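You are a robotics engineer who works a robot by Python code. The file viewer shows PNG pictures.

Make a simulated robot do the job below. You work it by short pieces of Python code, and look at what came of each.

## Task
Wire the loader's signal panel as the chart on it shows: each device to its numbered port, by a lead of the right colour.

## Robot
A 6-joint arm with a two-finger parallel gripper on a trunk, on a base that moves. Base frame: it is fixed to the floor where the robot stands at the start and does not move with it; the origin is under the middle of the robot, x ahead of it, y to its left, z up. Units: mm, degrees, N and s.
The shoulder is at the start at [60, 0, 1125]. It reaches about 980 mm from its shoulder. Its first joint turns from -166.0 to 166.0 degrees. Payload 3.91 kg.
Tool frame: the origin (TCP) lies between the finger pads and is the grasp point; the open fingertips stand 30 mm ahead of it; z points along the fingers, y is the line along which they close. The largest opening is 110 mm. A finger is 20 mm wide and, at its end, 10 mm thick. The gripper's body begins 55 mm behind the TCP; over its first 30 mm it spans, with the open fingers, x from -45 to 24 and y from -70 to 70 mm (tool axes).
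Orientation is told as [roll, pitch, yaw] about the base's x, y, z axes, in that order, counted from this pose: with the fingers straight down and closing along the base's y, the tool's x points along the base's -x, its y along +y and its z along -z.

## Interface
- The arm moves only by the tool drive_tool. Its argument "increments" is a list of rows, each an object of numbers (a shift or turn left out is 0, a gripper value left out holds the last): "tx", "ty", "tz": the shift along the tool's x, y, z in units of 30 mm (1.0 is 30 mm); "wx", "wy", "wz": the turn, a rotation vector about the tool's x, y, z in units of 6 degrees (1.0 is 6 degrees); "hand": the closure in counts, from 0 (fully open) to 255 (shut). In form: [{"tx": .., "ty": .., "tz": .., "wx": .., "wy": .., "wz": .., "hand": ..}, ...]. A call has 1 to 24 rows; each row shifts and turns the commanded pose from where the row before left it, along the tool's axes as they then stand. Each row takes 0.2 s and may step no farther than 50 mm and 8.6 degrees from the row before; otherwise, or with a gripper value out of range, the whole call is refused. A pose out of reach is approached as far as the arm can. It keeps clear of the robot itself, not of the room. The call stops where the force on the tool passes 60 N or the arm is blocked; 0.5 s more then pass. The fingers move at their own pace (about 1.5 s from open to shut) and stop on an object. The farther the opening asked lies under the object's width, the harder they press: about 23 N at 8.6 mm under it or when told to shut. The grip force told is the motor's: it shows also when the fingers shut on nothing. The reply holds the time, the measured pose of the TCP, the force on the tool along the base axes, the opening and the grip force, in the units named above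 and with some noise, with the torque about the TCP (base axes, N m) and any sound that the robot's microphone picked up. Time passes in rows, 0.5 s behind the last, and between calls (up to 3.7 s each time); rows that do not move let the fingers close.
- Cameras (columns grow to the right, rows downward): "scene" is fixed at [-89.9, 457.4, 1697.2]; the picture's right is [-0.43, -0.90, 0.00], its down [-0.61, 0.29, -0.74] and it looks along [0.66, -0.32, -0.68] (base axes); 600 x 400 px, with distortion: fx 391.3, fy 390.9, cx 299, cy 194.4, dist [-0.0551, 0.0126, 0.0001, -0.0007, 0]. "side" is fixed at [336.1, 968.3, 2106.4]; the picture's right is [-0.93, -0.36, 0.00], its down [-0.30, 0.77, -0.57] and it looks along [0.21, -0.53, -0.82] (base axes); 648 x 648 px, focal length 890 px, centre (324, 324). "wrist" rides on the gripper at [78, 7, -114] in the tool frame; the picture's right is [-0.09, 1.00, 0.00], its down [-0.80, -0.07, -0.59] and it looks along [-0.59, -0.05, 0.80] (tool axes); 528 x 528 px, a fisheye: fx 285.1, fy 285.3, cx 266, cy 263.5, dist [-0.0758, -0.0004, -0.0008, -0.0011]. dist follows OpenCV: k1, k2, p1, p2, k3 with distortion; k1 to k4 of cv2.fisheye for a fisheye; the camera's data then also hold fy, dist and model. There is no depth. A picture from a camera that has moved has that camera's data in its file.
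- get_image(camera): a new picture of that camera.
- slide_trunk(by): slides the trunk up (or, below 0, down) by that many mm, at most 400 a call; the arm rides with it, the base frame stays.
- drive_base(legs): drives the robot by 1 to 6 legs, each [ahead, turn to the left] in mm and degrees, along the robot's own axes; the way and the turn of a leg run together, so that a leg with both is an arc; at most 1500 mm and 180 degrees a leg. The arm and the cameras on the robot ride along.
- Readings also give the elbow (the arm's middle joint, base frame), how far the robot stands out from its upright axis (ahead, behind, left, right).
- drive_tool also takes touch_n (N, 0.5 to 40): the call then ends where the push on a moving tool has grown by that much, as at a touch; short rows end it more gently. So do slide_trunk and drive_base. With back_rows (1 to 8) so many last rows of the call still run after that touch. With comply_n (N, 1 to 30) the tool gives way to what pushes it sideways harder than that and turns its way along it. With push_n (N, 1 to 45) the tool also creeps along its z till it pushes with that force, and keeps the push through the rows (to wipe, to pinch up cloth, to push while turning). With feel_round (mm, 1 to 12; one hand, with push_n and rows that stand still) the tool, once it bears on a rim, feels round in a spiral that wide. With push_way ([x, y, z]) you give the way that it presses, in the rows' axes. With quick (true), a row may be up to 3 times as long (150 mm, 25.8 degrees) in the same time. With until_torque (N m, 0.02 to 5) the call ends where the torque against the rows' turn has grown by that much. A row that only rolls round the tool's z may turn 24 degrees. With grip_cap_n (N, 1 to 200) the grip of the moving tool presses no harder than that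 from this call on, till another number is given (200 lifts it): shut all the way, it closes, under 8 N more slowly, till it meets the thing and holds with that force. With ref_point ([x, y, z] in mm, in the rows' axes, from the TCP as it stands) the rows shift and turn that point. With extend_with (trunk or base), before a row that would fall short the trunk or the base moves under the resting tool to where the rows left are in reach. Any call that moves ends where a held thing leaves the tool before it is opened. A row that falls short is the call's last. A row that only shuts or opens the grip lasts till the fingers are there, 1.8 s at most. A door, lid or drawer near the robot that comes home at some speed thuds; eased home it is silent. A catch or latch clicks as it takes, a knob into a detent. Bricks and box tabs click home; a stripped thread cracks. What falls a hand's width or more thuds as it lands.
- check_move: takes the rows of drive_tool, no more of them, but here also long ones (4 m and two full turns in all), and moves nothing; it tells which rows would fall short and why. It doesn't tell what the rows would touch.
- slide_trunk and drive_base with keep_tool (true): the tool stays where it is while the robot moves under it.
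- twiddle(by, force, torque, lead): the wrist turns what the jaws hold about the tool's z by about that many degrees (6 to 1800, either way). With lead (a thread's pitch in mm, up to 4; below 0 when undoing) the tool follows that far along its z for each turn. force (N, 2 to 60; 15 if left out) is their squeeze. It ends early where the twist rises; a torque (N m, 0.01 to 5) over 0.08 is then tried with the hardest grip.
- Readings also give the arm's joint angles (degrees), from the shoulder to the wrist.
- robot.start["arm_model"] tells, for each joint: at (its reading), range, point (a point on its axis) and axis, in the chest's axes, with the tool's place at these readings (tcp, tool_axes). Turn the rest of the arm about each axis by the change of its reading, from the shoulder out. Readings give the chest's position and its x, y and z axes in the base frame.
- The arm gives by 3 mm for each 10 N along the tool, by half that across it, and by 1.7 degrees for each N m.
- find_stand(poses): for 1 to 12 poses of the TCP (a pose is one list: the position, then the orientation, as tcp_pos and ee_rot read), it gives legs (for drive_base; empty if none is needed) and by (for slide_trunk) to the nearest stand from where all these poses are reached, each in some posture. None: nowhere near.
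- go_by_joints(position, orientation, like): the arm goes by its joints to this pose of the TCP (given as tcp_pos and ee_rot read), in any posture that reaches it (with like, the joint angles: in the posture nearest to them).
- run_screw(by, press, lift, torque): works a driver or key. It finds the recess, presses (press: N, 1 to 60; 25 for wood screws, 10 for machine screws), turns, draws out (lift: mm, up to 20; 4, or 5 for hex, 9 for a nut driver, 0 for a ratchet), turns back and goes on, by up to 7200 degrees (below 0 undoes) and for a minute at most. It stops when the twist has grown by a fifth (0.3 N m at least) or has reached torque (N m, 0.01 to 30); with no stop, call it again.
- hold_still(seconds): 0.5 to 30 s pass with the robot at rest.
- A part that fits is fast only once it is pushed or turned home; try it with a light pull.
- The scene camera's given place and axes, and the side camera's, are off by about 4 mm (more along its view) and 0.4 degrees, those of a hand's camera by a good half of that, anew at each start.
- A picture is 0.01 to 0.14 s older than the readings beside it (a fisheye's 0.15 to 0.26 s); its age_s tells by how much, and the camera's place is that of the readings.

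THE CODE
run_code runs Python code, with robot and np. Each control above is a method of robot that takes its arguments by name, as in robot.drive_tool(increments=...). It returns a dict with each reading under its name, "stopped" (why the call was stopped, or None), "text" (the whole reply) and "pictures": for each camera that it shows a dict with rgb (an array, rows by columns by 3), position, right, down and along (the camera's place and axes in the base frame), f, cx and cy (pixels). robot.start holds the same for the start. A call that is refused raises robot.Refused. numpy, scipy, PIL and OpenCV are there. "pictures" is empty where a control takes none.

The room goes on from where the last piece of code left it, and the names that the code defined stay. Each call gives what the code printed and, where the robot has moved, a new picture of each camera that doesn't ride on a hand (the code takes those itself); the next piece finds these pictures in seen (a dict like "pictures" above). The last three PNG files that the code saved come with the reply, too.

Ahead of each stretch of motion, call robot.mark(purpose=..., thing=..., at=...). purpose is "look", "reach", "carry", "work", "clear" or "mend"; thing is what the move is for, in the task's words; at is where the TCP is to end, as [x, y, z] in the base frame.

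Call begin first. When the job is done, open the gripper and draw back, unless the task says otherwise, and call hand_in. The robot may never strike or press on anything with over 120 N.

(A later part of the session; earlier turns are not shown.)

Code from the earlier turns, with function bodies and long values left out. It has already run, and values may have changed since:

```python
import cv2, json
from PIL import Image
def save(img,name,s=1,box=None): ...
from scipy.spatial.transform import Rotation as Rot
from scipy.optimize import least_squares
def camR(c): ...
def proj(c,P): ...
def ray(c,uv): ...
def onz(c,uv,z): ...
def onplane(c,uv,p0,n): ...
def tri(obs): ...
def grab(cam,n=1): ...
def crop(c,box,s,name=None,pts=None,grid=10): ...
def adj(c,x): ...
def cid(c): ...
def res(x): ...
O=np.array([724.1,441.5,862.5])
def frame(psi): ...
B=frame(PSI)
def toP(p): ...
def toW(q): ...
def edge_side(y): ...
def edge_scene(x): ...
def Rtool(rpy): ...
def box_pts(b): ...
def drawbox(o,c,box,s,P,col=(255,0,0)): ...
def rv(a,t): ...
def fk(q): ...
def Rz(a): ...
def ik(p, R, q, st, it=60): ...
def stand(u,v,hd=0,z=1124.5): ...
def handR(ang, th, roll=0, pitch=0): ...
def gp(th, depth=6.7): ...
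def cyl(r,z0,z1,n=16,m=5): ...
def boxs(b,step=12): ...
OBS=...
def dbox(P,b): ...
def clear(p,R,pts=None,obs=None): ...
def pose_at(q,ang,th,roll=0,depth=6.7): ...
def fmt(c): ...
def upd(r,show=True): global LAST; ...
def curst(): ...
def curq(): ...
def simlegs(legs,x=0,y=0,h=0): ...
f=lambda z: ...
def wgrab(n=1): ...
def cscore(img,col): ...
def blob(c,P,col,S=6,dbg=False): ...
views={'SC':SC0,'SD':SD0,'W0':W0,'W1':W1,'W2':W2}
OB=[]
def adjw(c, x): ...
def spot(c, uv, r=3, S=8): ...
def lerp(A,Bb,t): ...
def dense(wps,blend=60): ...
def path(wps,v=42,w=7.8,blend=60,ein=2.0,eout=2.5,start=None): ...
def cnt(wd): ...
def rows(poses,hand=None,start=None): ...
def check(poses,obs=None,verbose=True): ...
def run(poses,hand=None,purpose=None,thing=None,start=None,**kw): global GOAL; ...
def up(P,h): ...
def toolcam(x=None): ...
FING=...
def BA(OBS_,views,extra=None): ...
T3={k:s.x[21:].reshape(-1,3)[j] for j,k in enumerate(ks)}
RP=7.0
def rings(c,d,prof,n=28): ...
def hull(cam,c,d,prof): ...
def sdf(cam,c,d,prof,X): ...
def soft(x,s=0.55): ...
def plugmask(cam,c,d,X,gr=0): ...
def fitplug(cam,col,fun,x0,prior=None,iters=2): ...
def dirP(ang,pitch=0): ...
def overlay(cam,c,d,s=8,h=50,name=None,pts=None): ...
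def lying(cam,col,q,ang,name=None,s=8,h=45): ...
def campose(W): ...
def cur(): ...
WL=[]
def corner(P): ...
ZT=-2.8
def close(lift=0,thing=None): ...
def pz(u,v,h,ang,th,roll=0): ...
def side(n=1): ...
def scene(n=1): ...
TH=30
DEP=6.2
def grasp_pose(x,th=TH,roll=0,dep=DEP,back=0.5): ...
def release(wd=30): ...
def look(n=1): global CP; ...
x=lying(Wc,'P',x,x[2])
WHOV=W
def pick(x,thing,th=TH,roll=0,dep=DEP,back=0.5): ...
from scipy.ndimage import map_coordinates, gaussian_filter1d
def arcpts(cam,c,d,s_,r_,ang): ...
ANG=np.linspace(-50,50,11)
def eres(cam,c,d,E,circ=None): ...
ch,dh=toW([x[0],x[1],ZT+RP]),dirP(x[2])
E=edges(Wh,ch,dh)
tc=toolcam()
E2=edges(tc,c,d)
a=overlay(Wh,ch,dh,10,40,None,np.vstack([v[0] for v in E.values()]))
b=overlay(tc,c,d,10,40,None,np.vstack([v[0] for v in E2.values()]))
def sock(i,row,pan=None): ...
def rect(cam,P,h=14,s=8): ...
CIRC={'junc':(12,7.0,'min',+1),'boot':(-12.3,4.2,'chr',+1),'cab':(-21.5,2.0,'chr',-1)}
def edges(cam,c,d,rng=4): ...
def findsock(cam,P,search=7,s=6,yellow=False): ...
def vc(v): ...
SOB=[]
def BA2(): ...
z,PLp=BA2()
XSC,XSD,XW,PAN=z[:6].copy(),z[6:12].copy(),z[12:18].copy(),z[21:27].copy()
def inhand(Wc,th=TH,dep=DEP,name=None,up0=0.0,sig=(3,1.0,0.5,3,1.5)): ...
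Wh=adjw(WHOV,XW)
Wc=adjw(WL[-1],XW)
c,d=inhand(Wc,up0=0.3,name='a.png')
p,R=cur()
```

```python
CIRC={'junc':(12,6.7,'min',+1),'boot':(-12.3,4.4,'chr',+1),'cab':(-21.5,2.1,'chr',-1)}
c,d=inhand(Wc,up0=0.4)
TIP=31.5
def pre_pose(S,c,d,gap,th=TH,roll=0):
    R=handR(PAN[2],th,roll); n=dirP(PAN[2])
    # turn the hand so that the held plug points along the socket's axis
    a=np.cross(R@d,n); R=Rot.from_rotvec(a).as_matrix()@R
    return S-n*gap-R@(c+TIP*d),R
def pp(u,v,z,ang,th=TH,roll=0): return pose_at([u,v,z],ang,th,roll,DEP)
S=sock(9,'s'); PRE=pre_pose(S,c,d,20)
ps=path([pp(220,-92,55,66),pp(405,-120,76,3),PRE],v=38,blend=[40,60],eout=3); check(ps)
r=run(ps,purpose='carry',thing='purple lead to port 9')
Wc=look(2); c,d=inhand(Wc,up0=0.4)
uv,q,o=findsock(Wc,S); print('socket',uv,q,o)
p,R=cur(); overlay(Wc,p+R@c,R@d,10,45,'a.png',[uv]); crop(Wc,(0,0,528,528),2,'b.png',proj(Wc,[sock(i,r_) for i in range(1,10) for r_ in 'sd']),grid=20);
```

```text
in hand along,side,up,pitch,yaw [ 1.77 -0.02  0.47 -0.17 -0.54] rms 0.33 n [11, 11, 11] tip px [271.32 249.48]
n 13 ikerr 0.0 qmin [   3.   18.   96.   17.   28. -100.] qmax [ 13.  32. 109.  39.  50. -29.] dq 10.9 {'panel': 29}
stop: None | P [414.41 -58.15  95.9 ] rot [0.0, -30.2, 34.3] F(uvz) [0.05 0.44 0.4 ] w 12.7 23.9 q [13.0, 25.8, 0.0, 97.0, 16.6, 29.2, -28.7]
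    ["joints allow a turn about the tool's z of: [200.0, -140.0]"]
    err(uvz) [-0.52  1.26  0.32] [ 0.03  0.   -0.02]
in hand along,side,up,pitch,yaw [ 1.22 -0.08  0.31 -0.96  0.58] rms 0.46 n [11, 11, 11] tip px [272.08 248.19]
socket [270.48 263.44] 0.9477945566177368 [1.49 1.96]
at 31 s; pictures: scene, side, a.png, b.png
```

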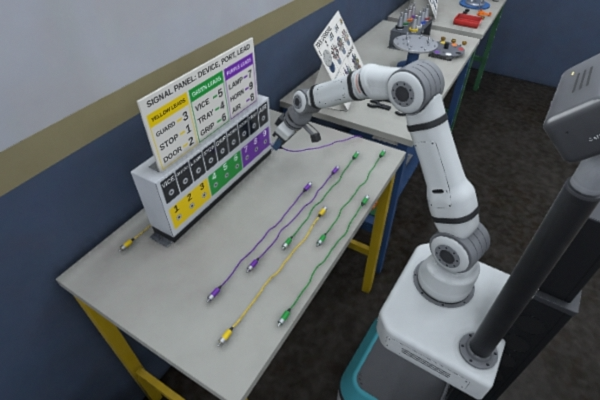

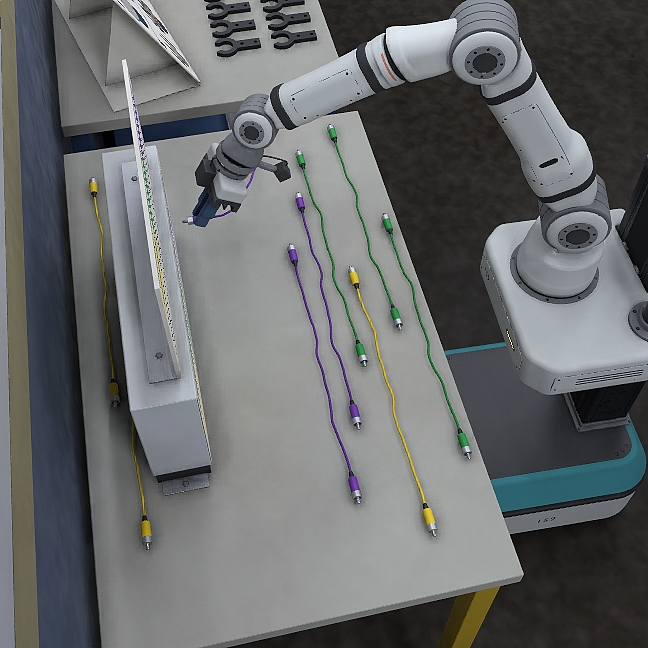

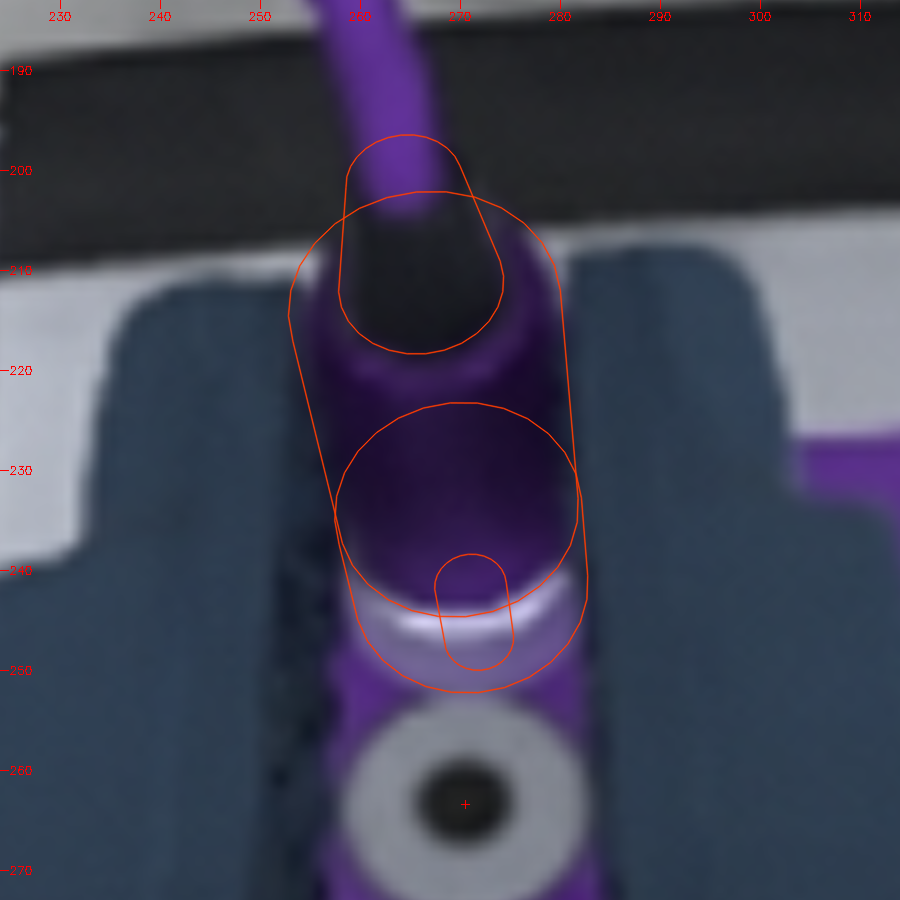

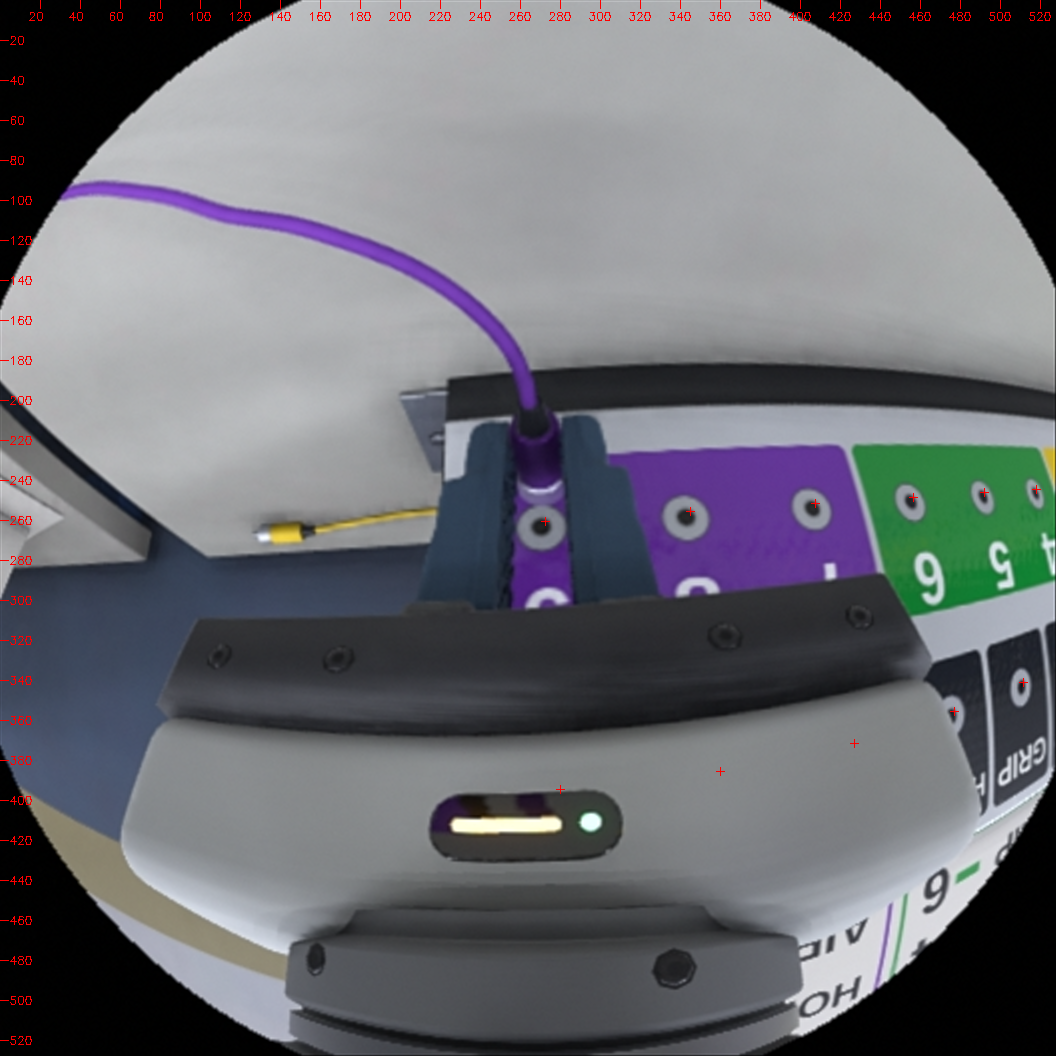

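```python
def socks_in(cam,thr=0.85,search=6):
    out=[]
    for row in 'sd':
        for i in range(1,10):
            P=sock(i,row); uv=proj(cam,P)[0]
            if np.hypot(uv[0]-264,uv[1]-264)>268 or not(8<uv[0]<520): continue
            uv,q,o=findsock(cam,P,search)
            if q>thr: out.append(((i,row),uv,q,o))
    return out
def addview(name,W,thr=0.9):
    views[name]=W
    for k,uv,q,o in socks_in(adjw(W,XW),thr): SOB.append((name,k,uv))
addview('W7',WL[-1])
z,PLp=BA2(); XSC,XSD,XW,PAN=z[:6].copy(),z[6:12].copy(),z[12:18].copy(),z[21:27].copy()
def locate(Wc,key,thr=0.85):
    ob=socks_in(Wc,thr)
    w=np.array([ (2.0 if k==key else 1.0)/0.3 for k,uv,q,o in ob])
    def res(t): 
        return np.r_[((proj(Wc,[sock(*k)+B@t for k,uv,q,o in ob])-np.array([uv for k,uv,q,o in ob]))*w[:,None]).ravel(),t/np.array([2,0.8,2])]
    s=least_squares(res,np.zeros(3),loss='soft_l1'); t=s.x; S=sock(*key)+B@t
    print('sockets',[(k[1]+str(k[0]),round(q,2)) for k,uv,q,o in ob],'shift',t,'res',np.abs(s.fun[:-3]/np.repeat(w,2)).max().round(2))
    for k,uv,q,o in ob:
        if k==key: S=onplane(Wc,uv,S,dirP(PAN[2])); break
    else: print('TARGET SOCKET NOT SEEN')
    return S
SIG=(3,0.5,0.5,1.5,0.4)
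Wc=adjw(WL[-1],XW); S=locate(Wc,(9,'s'))
c0_,d0_=inhand(adjw(WL[-2],XW),up0=0.4,sig=SIG)
c,d=inhand(Wc,up0=0.4,sig=SIG)
p,R=cur(); print('tip-socket',(p+R@(c+TIP*d)-S)@B,(R@d)@B, 'with table fit',(p+R@(c0_+TIP*d0_)-S)@B)
sd=side(2); overlay(sd,p+R@c,R@d,16,28,'a.png',proj(sd,[S]));
```

```text
cost 21.85981532740699 300
[[-1.26  3.88  1.01  0.31 -0.24  0.1 ]
 [-1.31  1.38 -0.17 -0.18  0.11 -0.07]
 [-0.77 -0.74  3.48 -0.09 -0.15  0.12]] fing [-0.38  0.75 -0.96] pan [ -1.17   3.02   0.17  52.12  72.43 164.56] zp 6.243398280492004
sig [0.28 0.79 0.87 0.08 0.09 0.08 0.21 0.26 1.28 0.98 0.84 0.13 0.12 1.06 1.03 1.19]
[[-0.06 -0.    0.02  0.01  0.03  0.01]
 [ 0.12 -0.03 -0.5  -0.07 -0.03 -0.03]
 [ 0.16 -0.15  0.18  0.05 -0.03 -0.05]
 [ 0.03 -0.34  0.18 -0.01 -0.01  0.03]
 [-0.26  0.56  0.1   0.01  0.    0.03]
 [ 0.56 -0.14 -0.14  0.    0.02 -0.03]
 [-0.47  0.17 -1.02 -0.09  0.03  0.04]]
sockets [('s4', 0.97), ('s5', 0.98), ('s6', 0.99), ('s7', 0.99), ('s8', 0.99), ('s9', 0.95), ('d5', 0.98)] shift [0.45 0.44 1.32] res 0.3
in hand along,side,up,pitch,yaw [ 2.3   0.04  0.51  0.22 -0.13] rms 0.33 n [11, 11, 11] tip px [271.85 249.53]
in hand along,side,up,pitch,yaw [ 1.81 -0.16  0.35 -0.37  0.16] rms 0.45 n [11, 11, 11] tip px [271.71 248.54]
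tip-socket [ -1.93 -18.68  -2.37] [-0.01  1.   -0.  ] with table fit [ -1.98 -18.19  -1.88]
at 34 s; pictures: a.png
```

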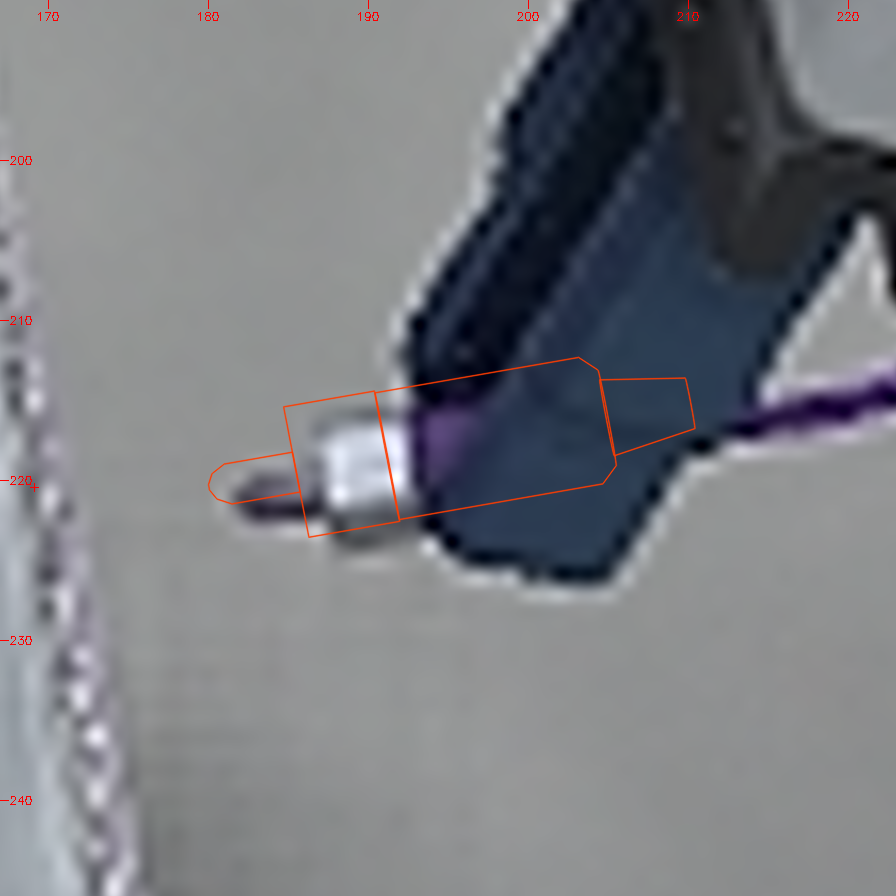

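```python
c,d=inhand(Wc,up0=1.2,sig=SIG); p,R=cur(); e=(p+R@(c+TIP*d)-S)@B; print(e)
N=dirP(PAN[2])
def depth(S,c,d):
    p,R=cur(); return (p+R@(c+TIP*d)-S)@B
base=S-R@(c+TIP*d)
ds=[-15,-10,-6,-3]+list(np.arange(-1.5,14,1.5))
ps=[(base+N*x_,R) for x_ in ds]
r=run(ps,purpose='work',thing='purple lead into port 9',touch_n=6)
Wc=look(2); print('depth',depth(S,c,d)); print(r['text'])
c2,d2=inhand(Wc,up0=1.2,sig=SIG); S2=locate(Wc,(9,'s')); print(depth(S2,c2,d2))
p,R=cur(); overlay(Wc,p+R@c2,R@d2,10,45,'a.png'); sd=side(2); overlay(sd,p+R@c2,R@d2,16,28,'b.png',proj(sd,[S]));
```

```text
in hand along,side,up,pitch,yaw [ 0.56 -0.13  1.06 -0.75  0.15] rms 0.46 n [11, 11, 11] tip px [271.67 248.38]
[ -1.94 -19.93  -1.86]
stop: stopped in row 10: the force on the tool changed by as much as was asked; the commanded pose now lies on the row's line, as far along as the tool got | P [415.38 -36.09  98.2 ] rot [0.0, -29.6, 34.5] F(uvz) [-1.39  0.8  -0.6 ] w 12.5 23.1 q [12.6, 28.6, 0.0, 91.7, 15.2, 32.0, -27.1]
    ["joints allow a turn about the tool's z of: [200.0, -140.0]", "stopped in row 10: the force on the tool changed by as much as was asked; the commanded pose now lies on the row's line, as far along as the tool got"]
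    err(uvz) [ -1.2  -11.77   0.55] [-0.53  0.05  0.23]
depth [-1.26  1.33  0.55]
t: 36.8
tcp_pos: [924.0, 75.6, 960.7]
ee_rot: [0.0, -29.6, 34.5]
ft_force: [-0.1, 1.6, -0.6]
wrist_torque: [0.06, 0.0, 0.09]
width: 12.5
gripper_force: 23.1
joint angles: [12.6, 28.6, 0.0, 91.7, 15.2, 32.0, -27.1]
elbow: [522.4, -92.4, 1294.7]
joints allow a turn about the tool's z of: [200.0, -140.0]
trunk travel left (down, up): [-385.0, 225.0]
robot x, y, heading: [256.0, -192.8, 30.9]
stands out: [735.0, 260.0, 263.0, 263.0]
chest position: [256.4, -192.9, 960.0]
chest axes: [[0.8566, 0.516, -0.0005], [-0.516, 0.8566, -0.0001], [0.0003, 0.0003, 1.0]]
stopped in row 10: the force on the tool changed by as much as was asked; the commanded pose now lies on the row's line, as far along as the tool got
in hand along,side,up,pitch,yaw [ 0.54 -0.02  1.05 -0.84 -0.07] rms 0.39 n [11, 11, 11] tip px [271.65 248.28]
sockets [('s5', 0.98), ('s6', 0.99), ('s7', 0.99), ('s8', 0.99), ('d6', 0.98)] shift [-0.86 -0.86  1.02] res 0.23
TARGET SOCKET NOT SEEN
[0.04 2.6  0.65]
at 37 s; pictures: scene, side, a.png, b.png
```

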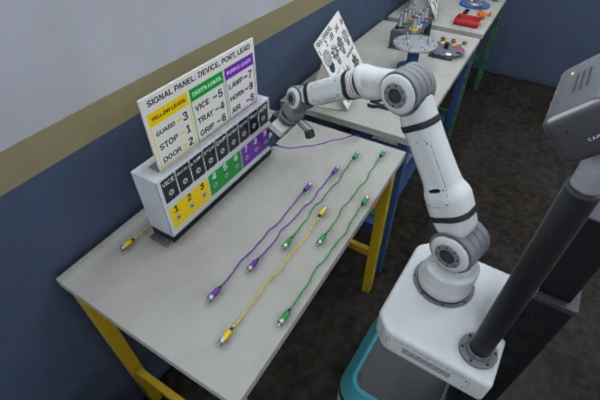

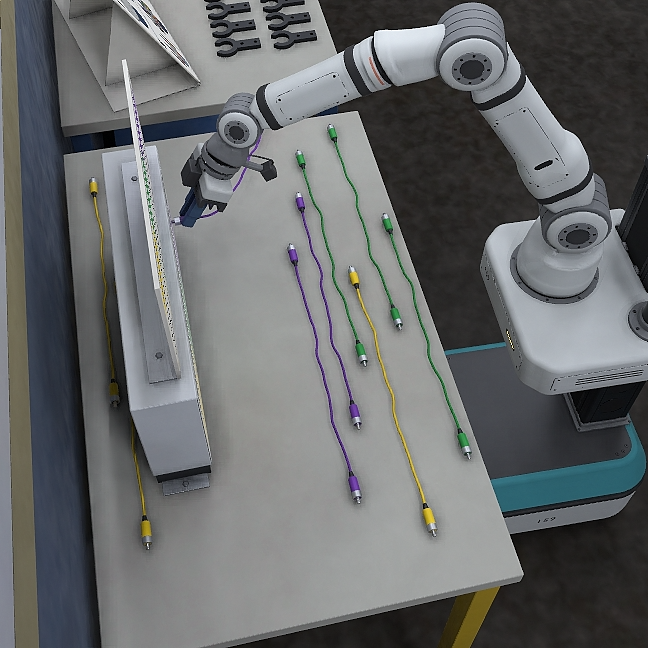

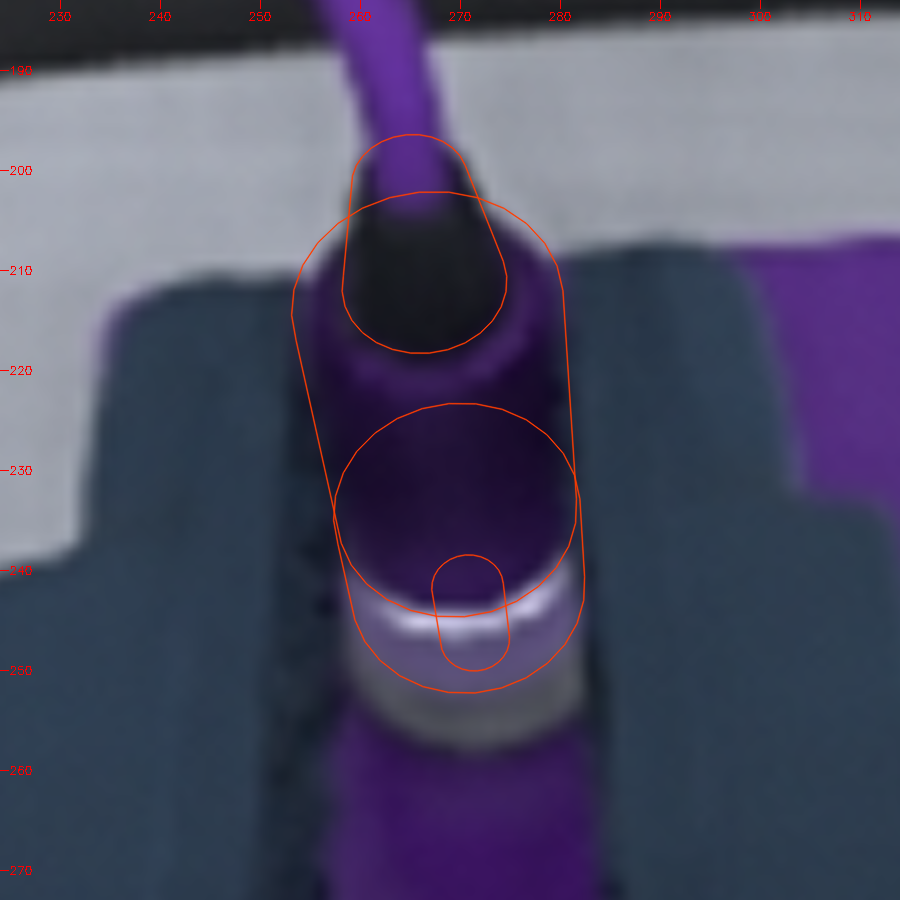

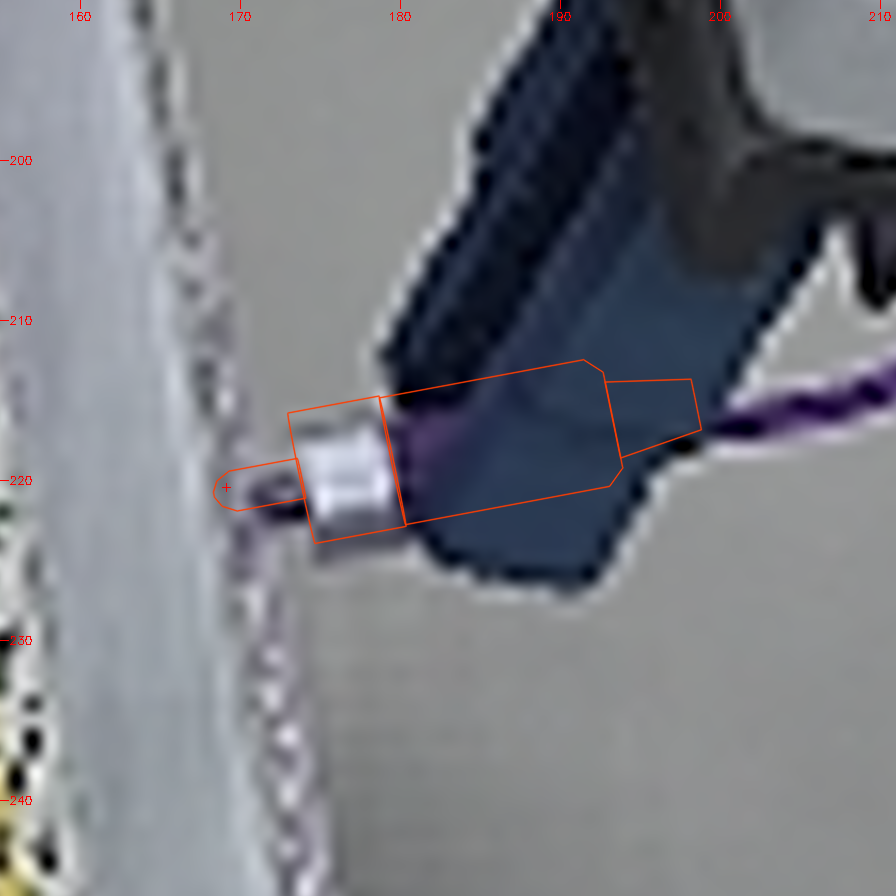

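```python
p,R=cur(); ps=[(p+N*1.5*i,R) for i in range(1,11)]
r=run(ps,purpose='work',thing='purple lead into port 9',touch_n=18)
Wc=look(2); print('depth',depth(S,c,d)); print(r['wrist_torque'])
c2,d2=inhand(Wc,up0=1.2,sig=SIG); S2=locate(Wc,(9,'s')); print(depth(S2,c2,d2))
p,R=cur(); overlay(Wc,p+R@c2,R@d2,10,45,'a.png'); sd=side(2); overlay(sd,p+R@c2,R@d2,16,28,'b.png',proj(sd,[S]));
```

```text
stop: stopped in row 10: the force on the tool changed by as much as was asked; the commanded pose now lies on the row's line, as far along as the tool got | P [416.4  -29.33  98.  ] rot [-0.1, -29.6, 34.3] F(uvz) [-0.8  -4.63 -1.  ] w 12.5 22.9 q [12.3, 29.4, 0.0, 90.5, 14.1, 32.2, -25.6]
    ["joints allow a turn about the tool's z of: [200.0, -140.0]", 'heard: snap', "stopped in row 10: the force on the tool changed by as much as was asked; the commanded pose now lies on the row's line, as far along as the tool got"]
    err(uvz) [ 0.81 -8.04 -0.56] [-0.04 -0.13 -0.31]
depth [-1.06  8.37 -0.42]
[-0.03, 0.1, 0.04]
in hand along,side,up,pitch,yaw [ 0.59  0.02  1.02 -0.96 -0.1 ] rms 0.46 n [11, 11, 11] tip px [271.67 248.18]
sockets [('s5', 0.98), ('s6', 0.99), ('s7', 0.99), ('s8', 0.99), ('d6', 0.98)] shift [-0.46  0.29  0.27] res 0.12
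TARGET SOCKET NOT SEEN
[-0.19  8.54  0.33]
at 40 s; pictures: scene, side, a.png, b.png
```

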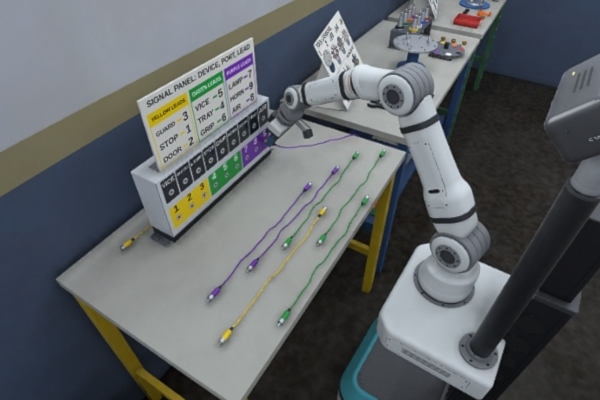

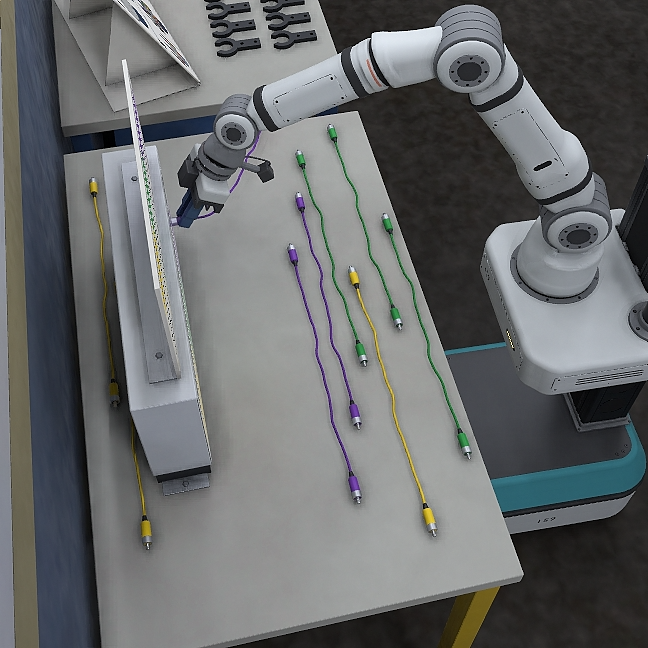

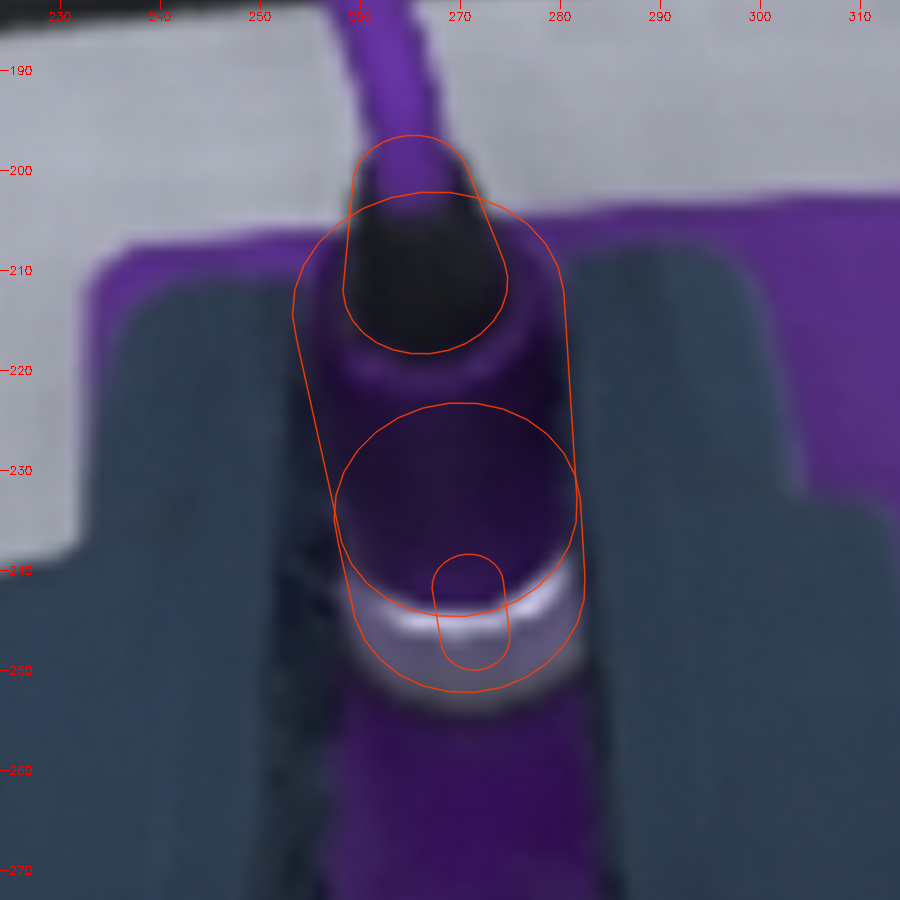

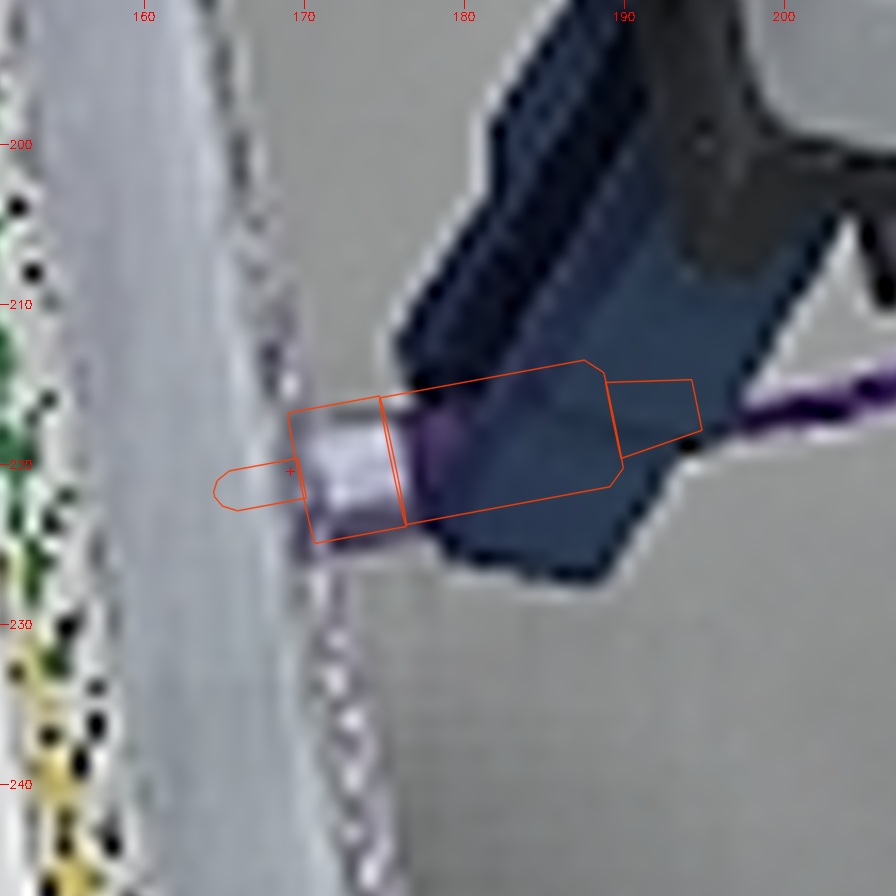

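```python
def pull(mm,thing):
    p,R=cur(); ps=[(p-N*mm/2,R),(p-N*mm,R)]
    robot.mark(purpose='work',thing=thing+' (light pull)',at=[round(float(v),1) for v in ps[-1][0]])
    r=upd(robot.drive_tool(increments=rows(ps))); return r
r=pull(1.8,'purple lead in port 9')
Wc=look(1); c2,d2=inhand(Wc,up0=1.2,sig=SIG); S2=locate(Wc,(9,'s')); print(depth(S2,c2,d2))
sd=side(2)
for k,a in (('P1L',90),('P1R',-90),('P2L',90),('P2R',-90)): print(k); lying(sd,'P',PLp[k],a)
crop(sd,(150,90,480,550),2.4,'a.png',grid=20);
```

```text
stop: None | P [416.4  -29.33  98.  ] rot [-0.2, -29.6, 34.2] F(uvz) [ 0.81 -1.5  -1.3 ] w 12.5 23.2 q [12.2, 29.3, 0.0, 90.6, 13.9, 32.1, -25.3]
    ["joints allow a turn about the tool's z of: [200.0, -140.0]"]
in hand along,side,up,pitch,yaw [ 0.52 -0.06  1.09 -0.98 -0.03] rms 0.28 n [11, 11, 11] tip px [271.61 248.21]
sockets [('s5', 0.97), ('s6', 0.99), ('s7', 0.99), ('s8', 0.99), ('d6', 0.98)] shift [0.07 0.23 0.92] res 0.1
TARGET SOCKET NOT SEEN
[-0.1   8.2   0.38]
P1L
plug [  14.02 -232.35   89.26] rms 0.119 grow -0.2
P1R
plug [ 468.91 -238.06  -89.99] rms 0.143 grow -0.18
P2L
plug [-107.55 -202.35   90.54] rms 0.12 grow -0.13
P2R
plug [ 346.91 -200.04  -89.26] rms 0.136 grow -0.11
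at 40 s; pictures: scene, side, a.png
```

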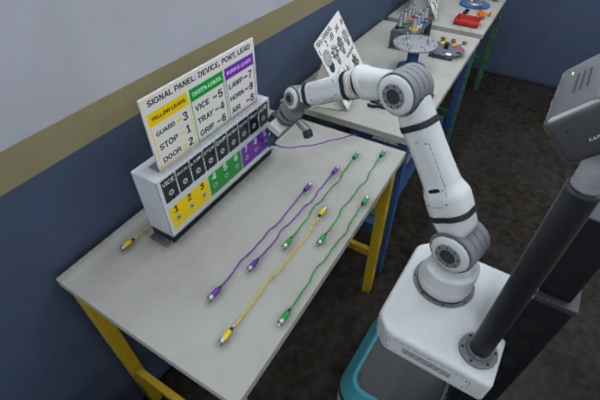

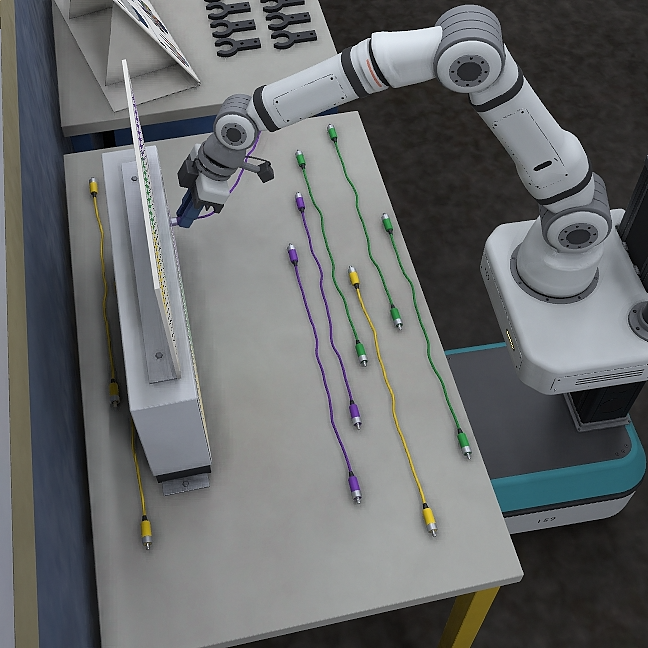

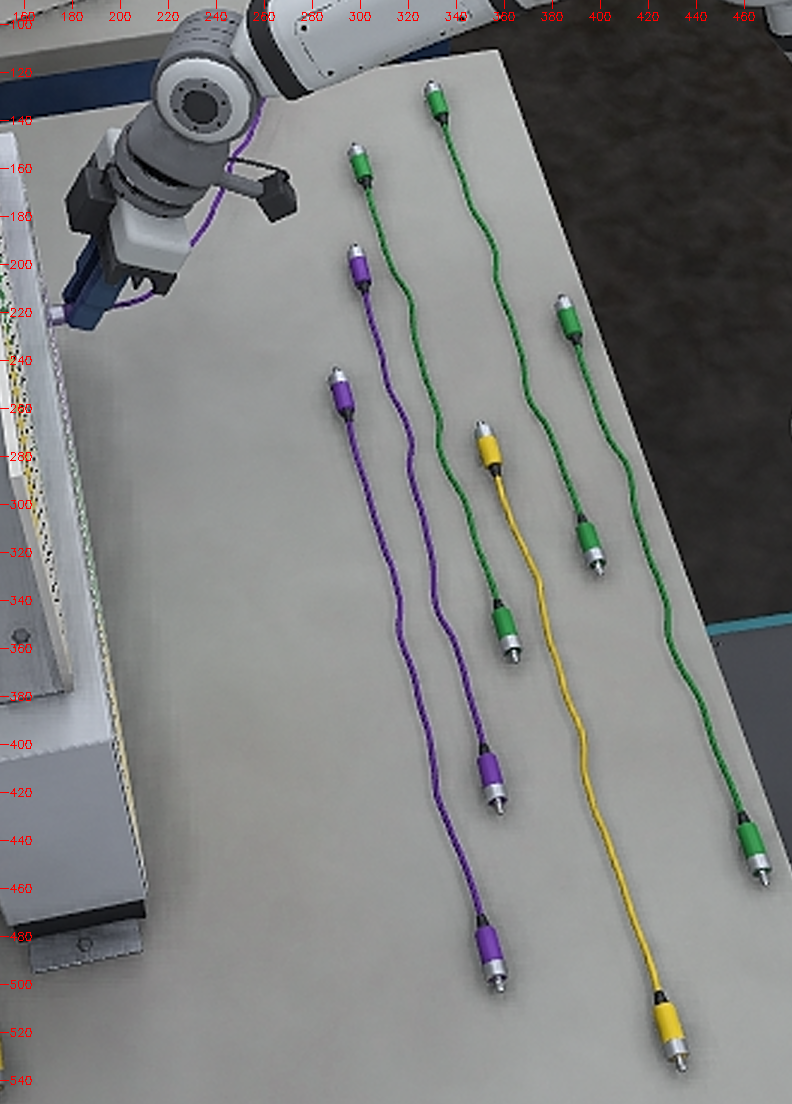

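```python
r=pull(2.2,'purple lead in port 9')
Wc=look(1); c2,d2=inhand(Wc,up0=1.2,sig=SIG); S2=locate(Wc,(9,'s')); print(depth(S2,c2,d2))
```

```text
stop: None | P [416.34 -29.41  97.8 ] rot [-0.3, -29.9, 34.3] F(uvz) [-0.17  4.8  -1.2 ] w 12.5 22.9 q [12.3, 29.1, 0.0, 91.0, 14.3, 31.6, -25.7]
    ["joints allow a turn about the tool's z of: [200.0, -140.0]"]
in hand along,side,up,pitch,yaw [ 0.61  0.02  1.01 -1.05 -0.13] rms 0.51 n [11, 11, 11] tip px [271.65 248.12]
sockets [('s5', 0.98), ('s6', 0.99), ('s7', 0.99), ('s8', 0.99), ('d6', 0.98)] shift [-0.19  0.24  0.33] res 0.52
TARGET SOCKET NOT SEEN
[-0.02  8.23  0.65]
at 41 s; pictures: scene, side
```

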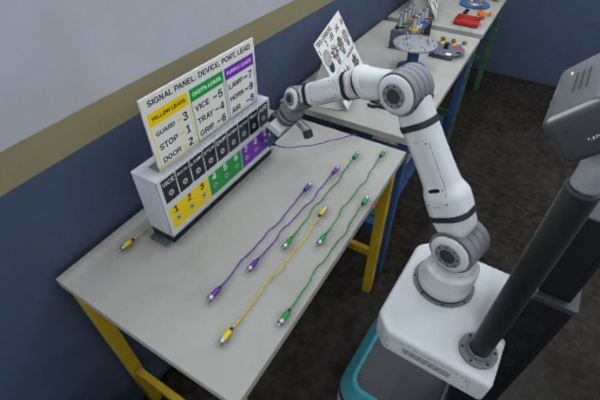

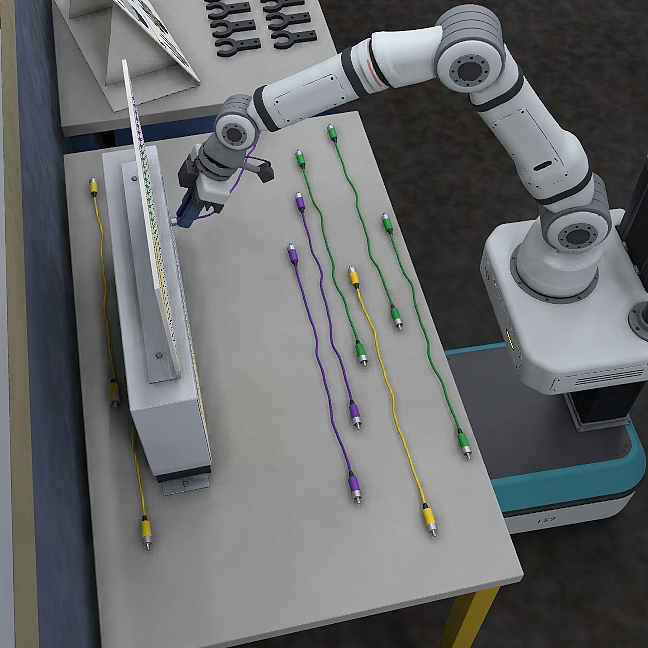

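```python
DONE=[(9,'s')]
def obstacles(skip=None):
    o=dict(OBS); o['panel']=((-40,452),(3,90),(0,223)); o['chart']=((-6,420),(18,26),(223,425))
    for k in DONE:
        if k==skip: continue
        q=toP(sock(*k)); o['plug%s%d'%(k[1],k[0])]=((q[0]-8,q[0]+8),(-70,3),(q[2]-12,q[2]+8))
    return o
OPEN=28
def let_go(thing):
    robot.mark(purpose='clear',thing=thing,at=[round(float(v),1) for v in cur()[0]])
    return upd(robot.drive_tool(increments=[dict(hand=cnt(OPEN))]))
def back(P,h): return (P[0]-P[1][:,2]*h,P[1])
def hover(x,th=TH,roll=0,h=35): return up(grasp_pose(x,th,roll),h)
x=np.array([347.5,-199.8,-89.5]); H=hover(x)
ps=path([back(cur(),55),up(H,45),H],blend=[35,50]); check(ps,obstacles((9,'s')))
let_go('purple lead in port 9')
ps=path([back(cur(),55),up(H,45),H],blend=[35,50])
r=run(ps,purpose='reach',thing='second purple lead')
Wc=look(); x=lying(Wc,'P',x,x[2],'b.png'); crop(Wc,(0,0,528,400),2,'a.png',grid=20);
```

```text
n 15 ikerr 0.0 qmin [ -7.  16.  92. -37.  31. -25.] qmax [ 12.  27. 110.  14.  59. 117.] dq 16.2 {'panel': 30}
stop: None | P [416.67 -29.27  97.7 ] rot [-0.2, -29.8, 34.4] F(uvz) [-0.06  1.    0.6 ] w 27.5 0.1 q [12.3, 29.3, 0.0, 90.7, 14.4, 31.9, -25.9]
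    ['mean force: [0.3, 0.63, -0.12]', "joints allow a turn about the tool's z of: [200.0, -140.0]"]
stop: None | P [ 337.88 -202.52   65.1 ] rot [-0.1, -29.6, -56.2] F(uvz) [-0.28 -0.42  0.3 ] w 27.5 0.1 q [-6.6, 20.6, 0.0, 110.5, -36.2, 56.9, 116.3]
    ["joints allow a turn about the tool's z of: [50.0, -290.0]"]
    err(uvz) [ 0.8  -2.63  1.12] [-0.09  0.4  -0.36]
plug [ 349.1  -198.71  -89.51] rms 0.094 grow -0.62
at 46 s; pictures: scene, side, b.png, a.png
```

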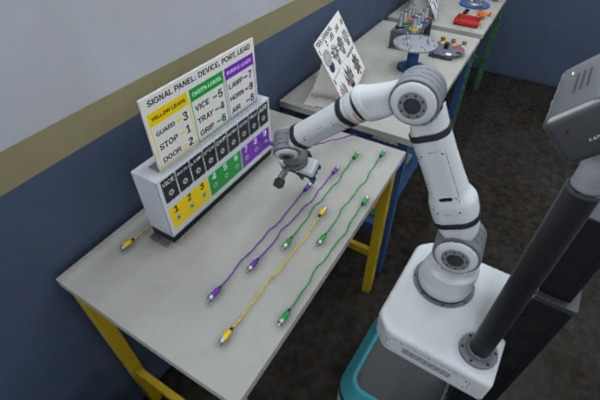

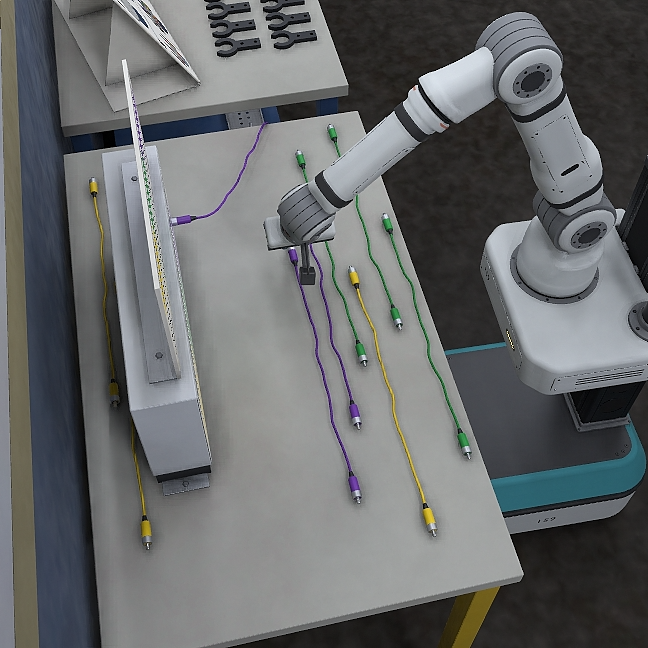

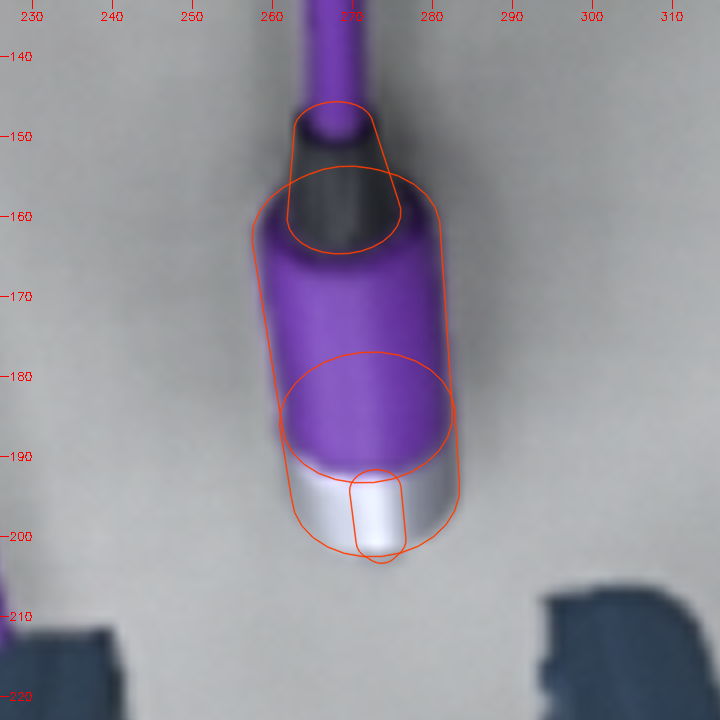

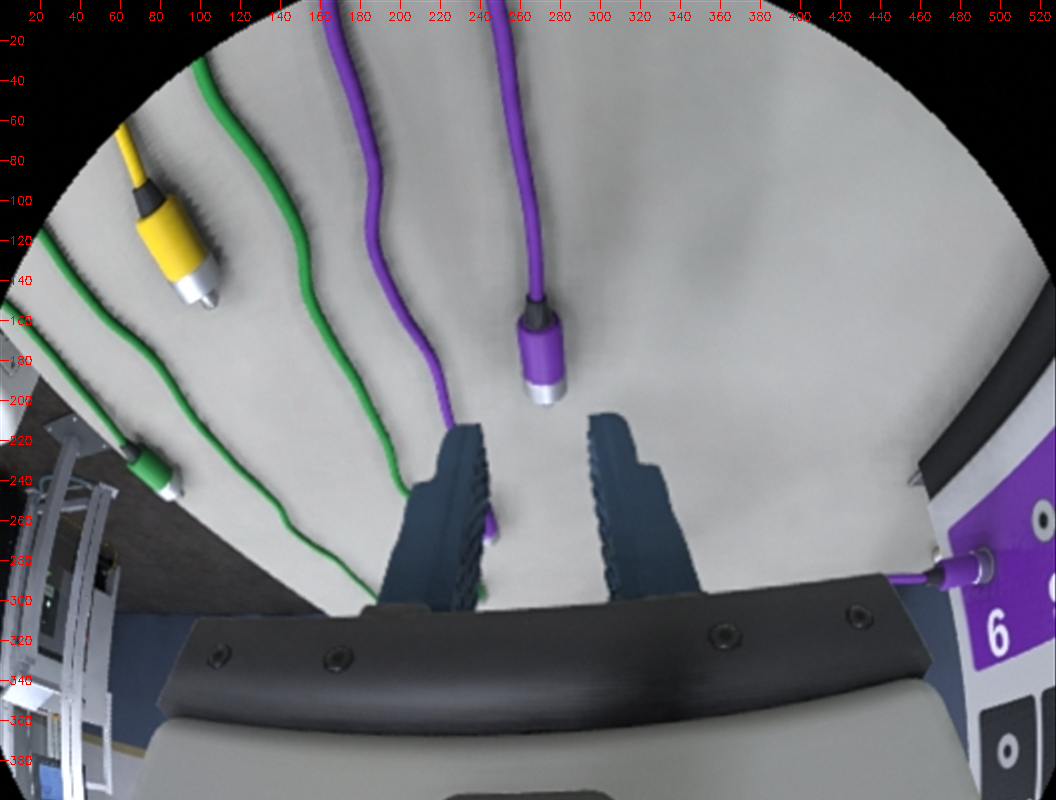

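```python
sd=side(3); sc=scene(3)
crop(sd,(160,90,330,240),6,'a.png'); crop(sc,(300,100,410,180),9,'b.png')
for uv in [(196,218),(212,213),(225,198),(238,178),(247,157),(258,140),(263,124)]: print(uv,toP(onz(sd,uv,O[2]+1)))
```

```text
(196, 218) [478.01 -42.5    1.  ]
(212, 213) [484.   -73.32   1.  ]
(225, 198) [ 516.35 -102.82    1.  ]
(238, 178) [ 562.62 -135.24    1.  ]
(247, 157) [ 614.94 -161.65    1.  ]
(258, 140) [ 657.2 -191.     1. ]
(263, 124) [ 700.5 -208.9    1. ]
at 46 s; pictures: a.png, b.png
```

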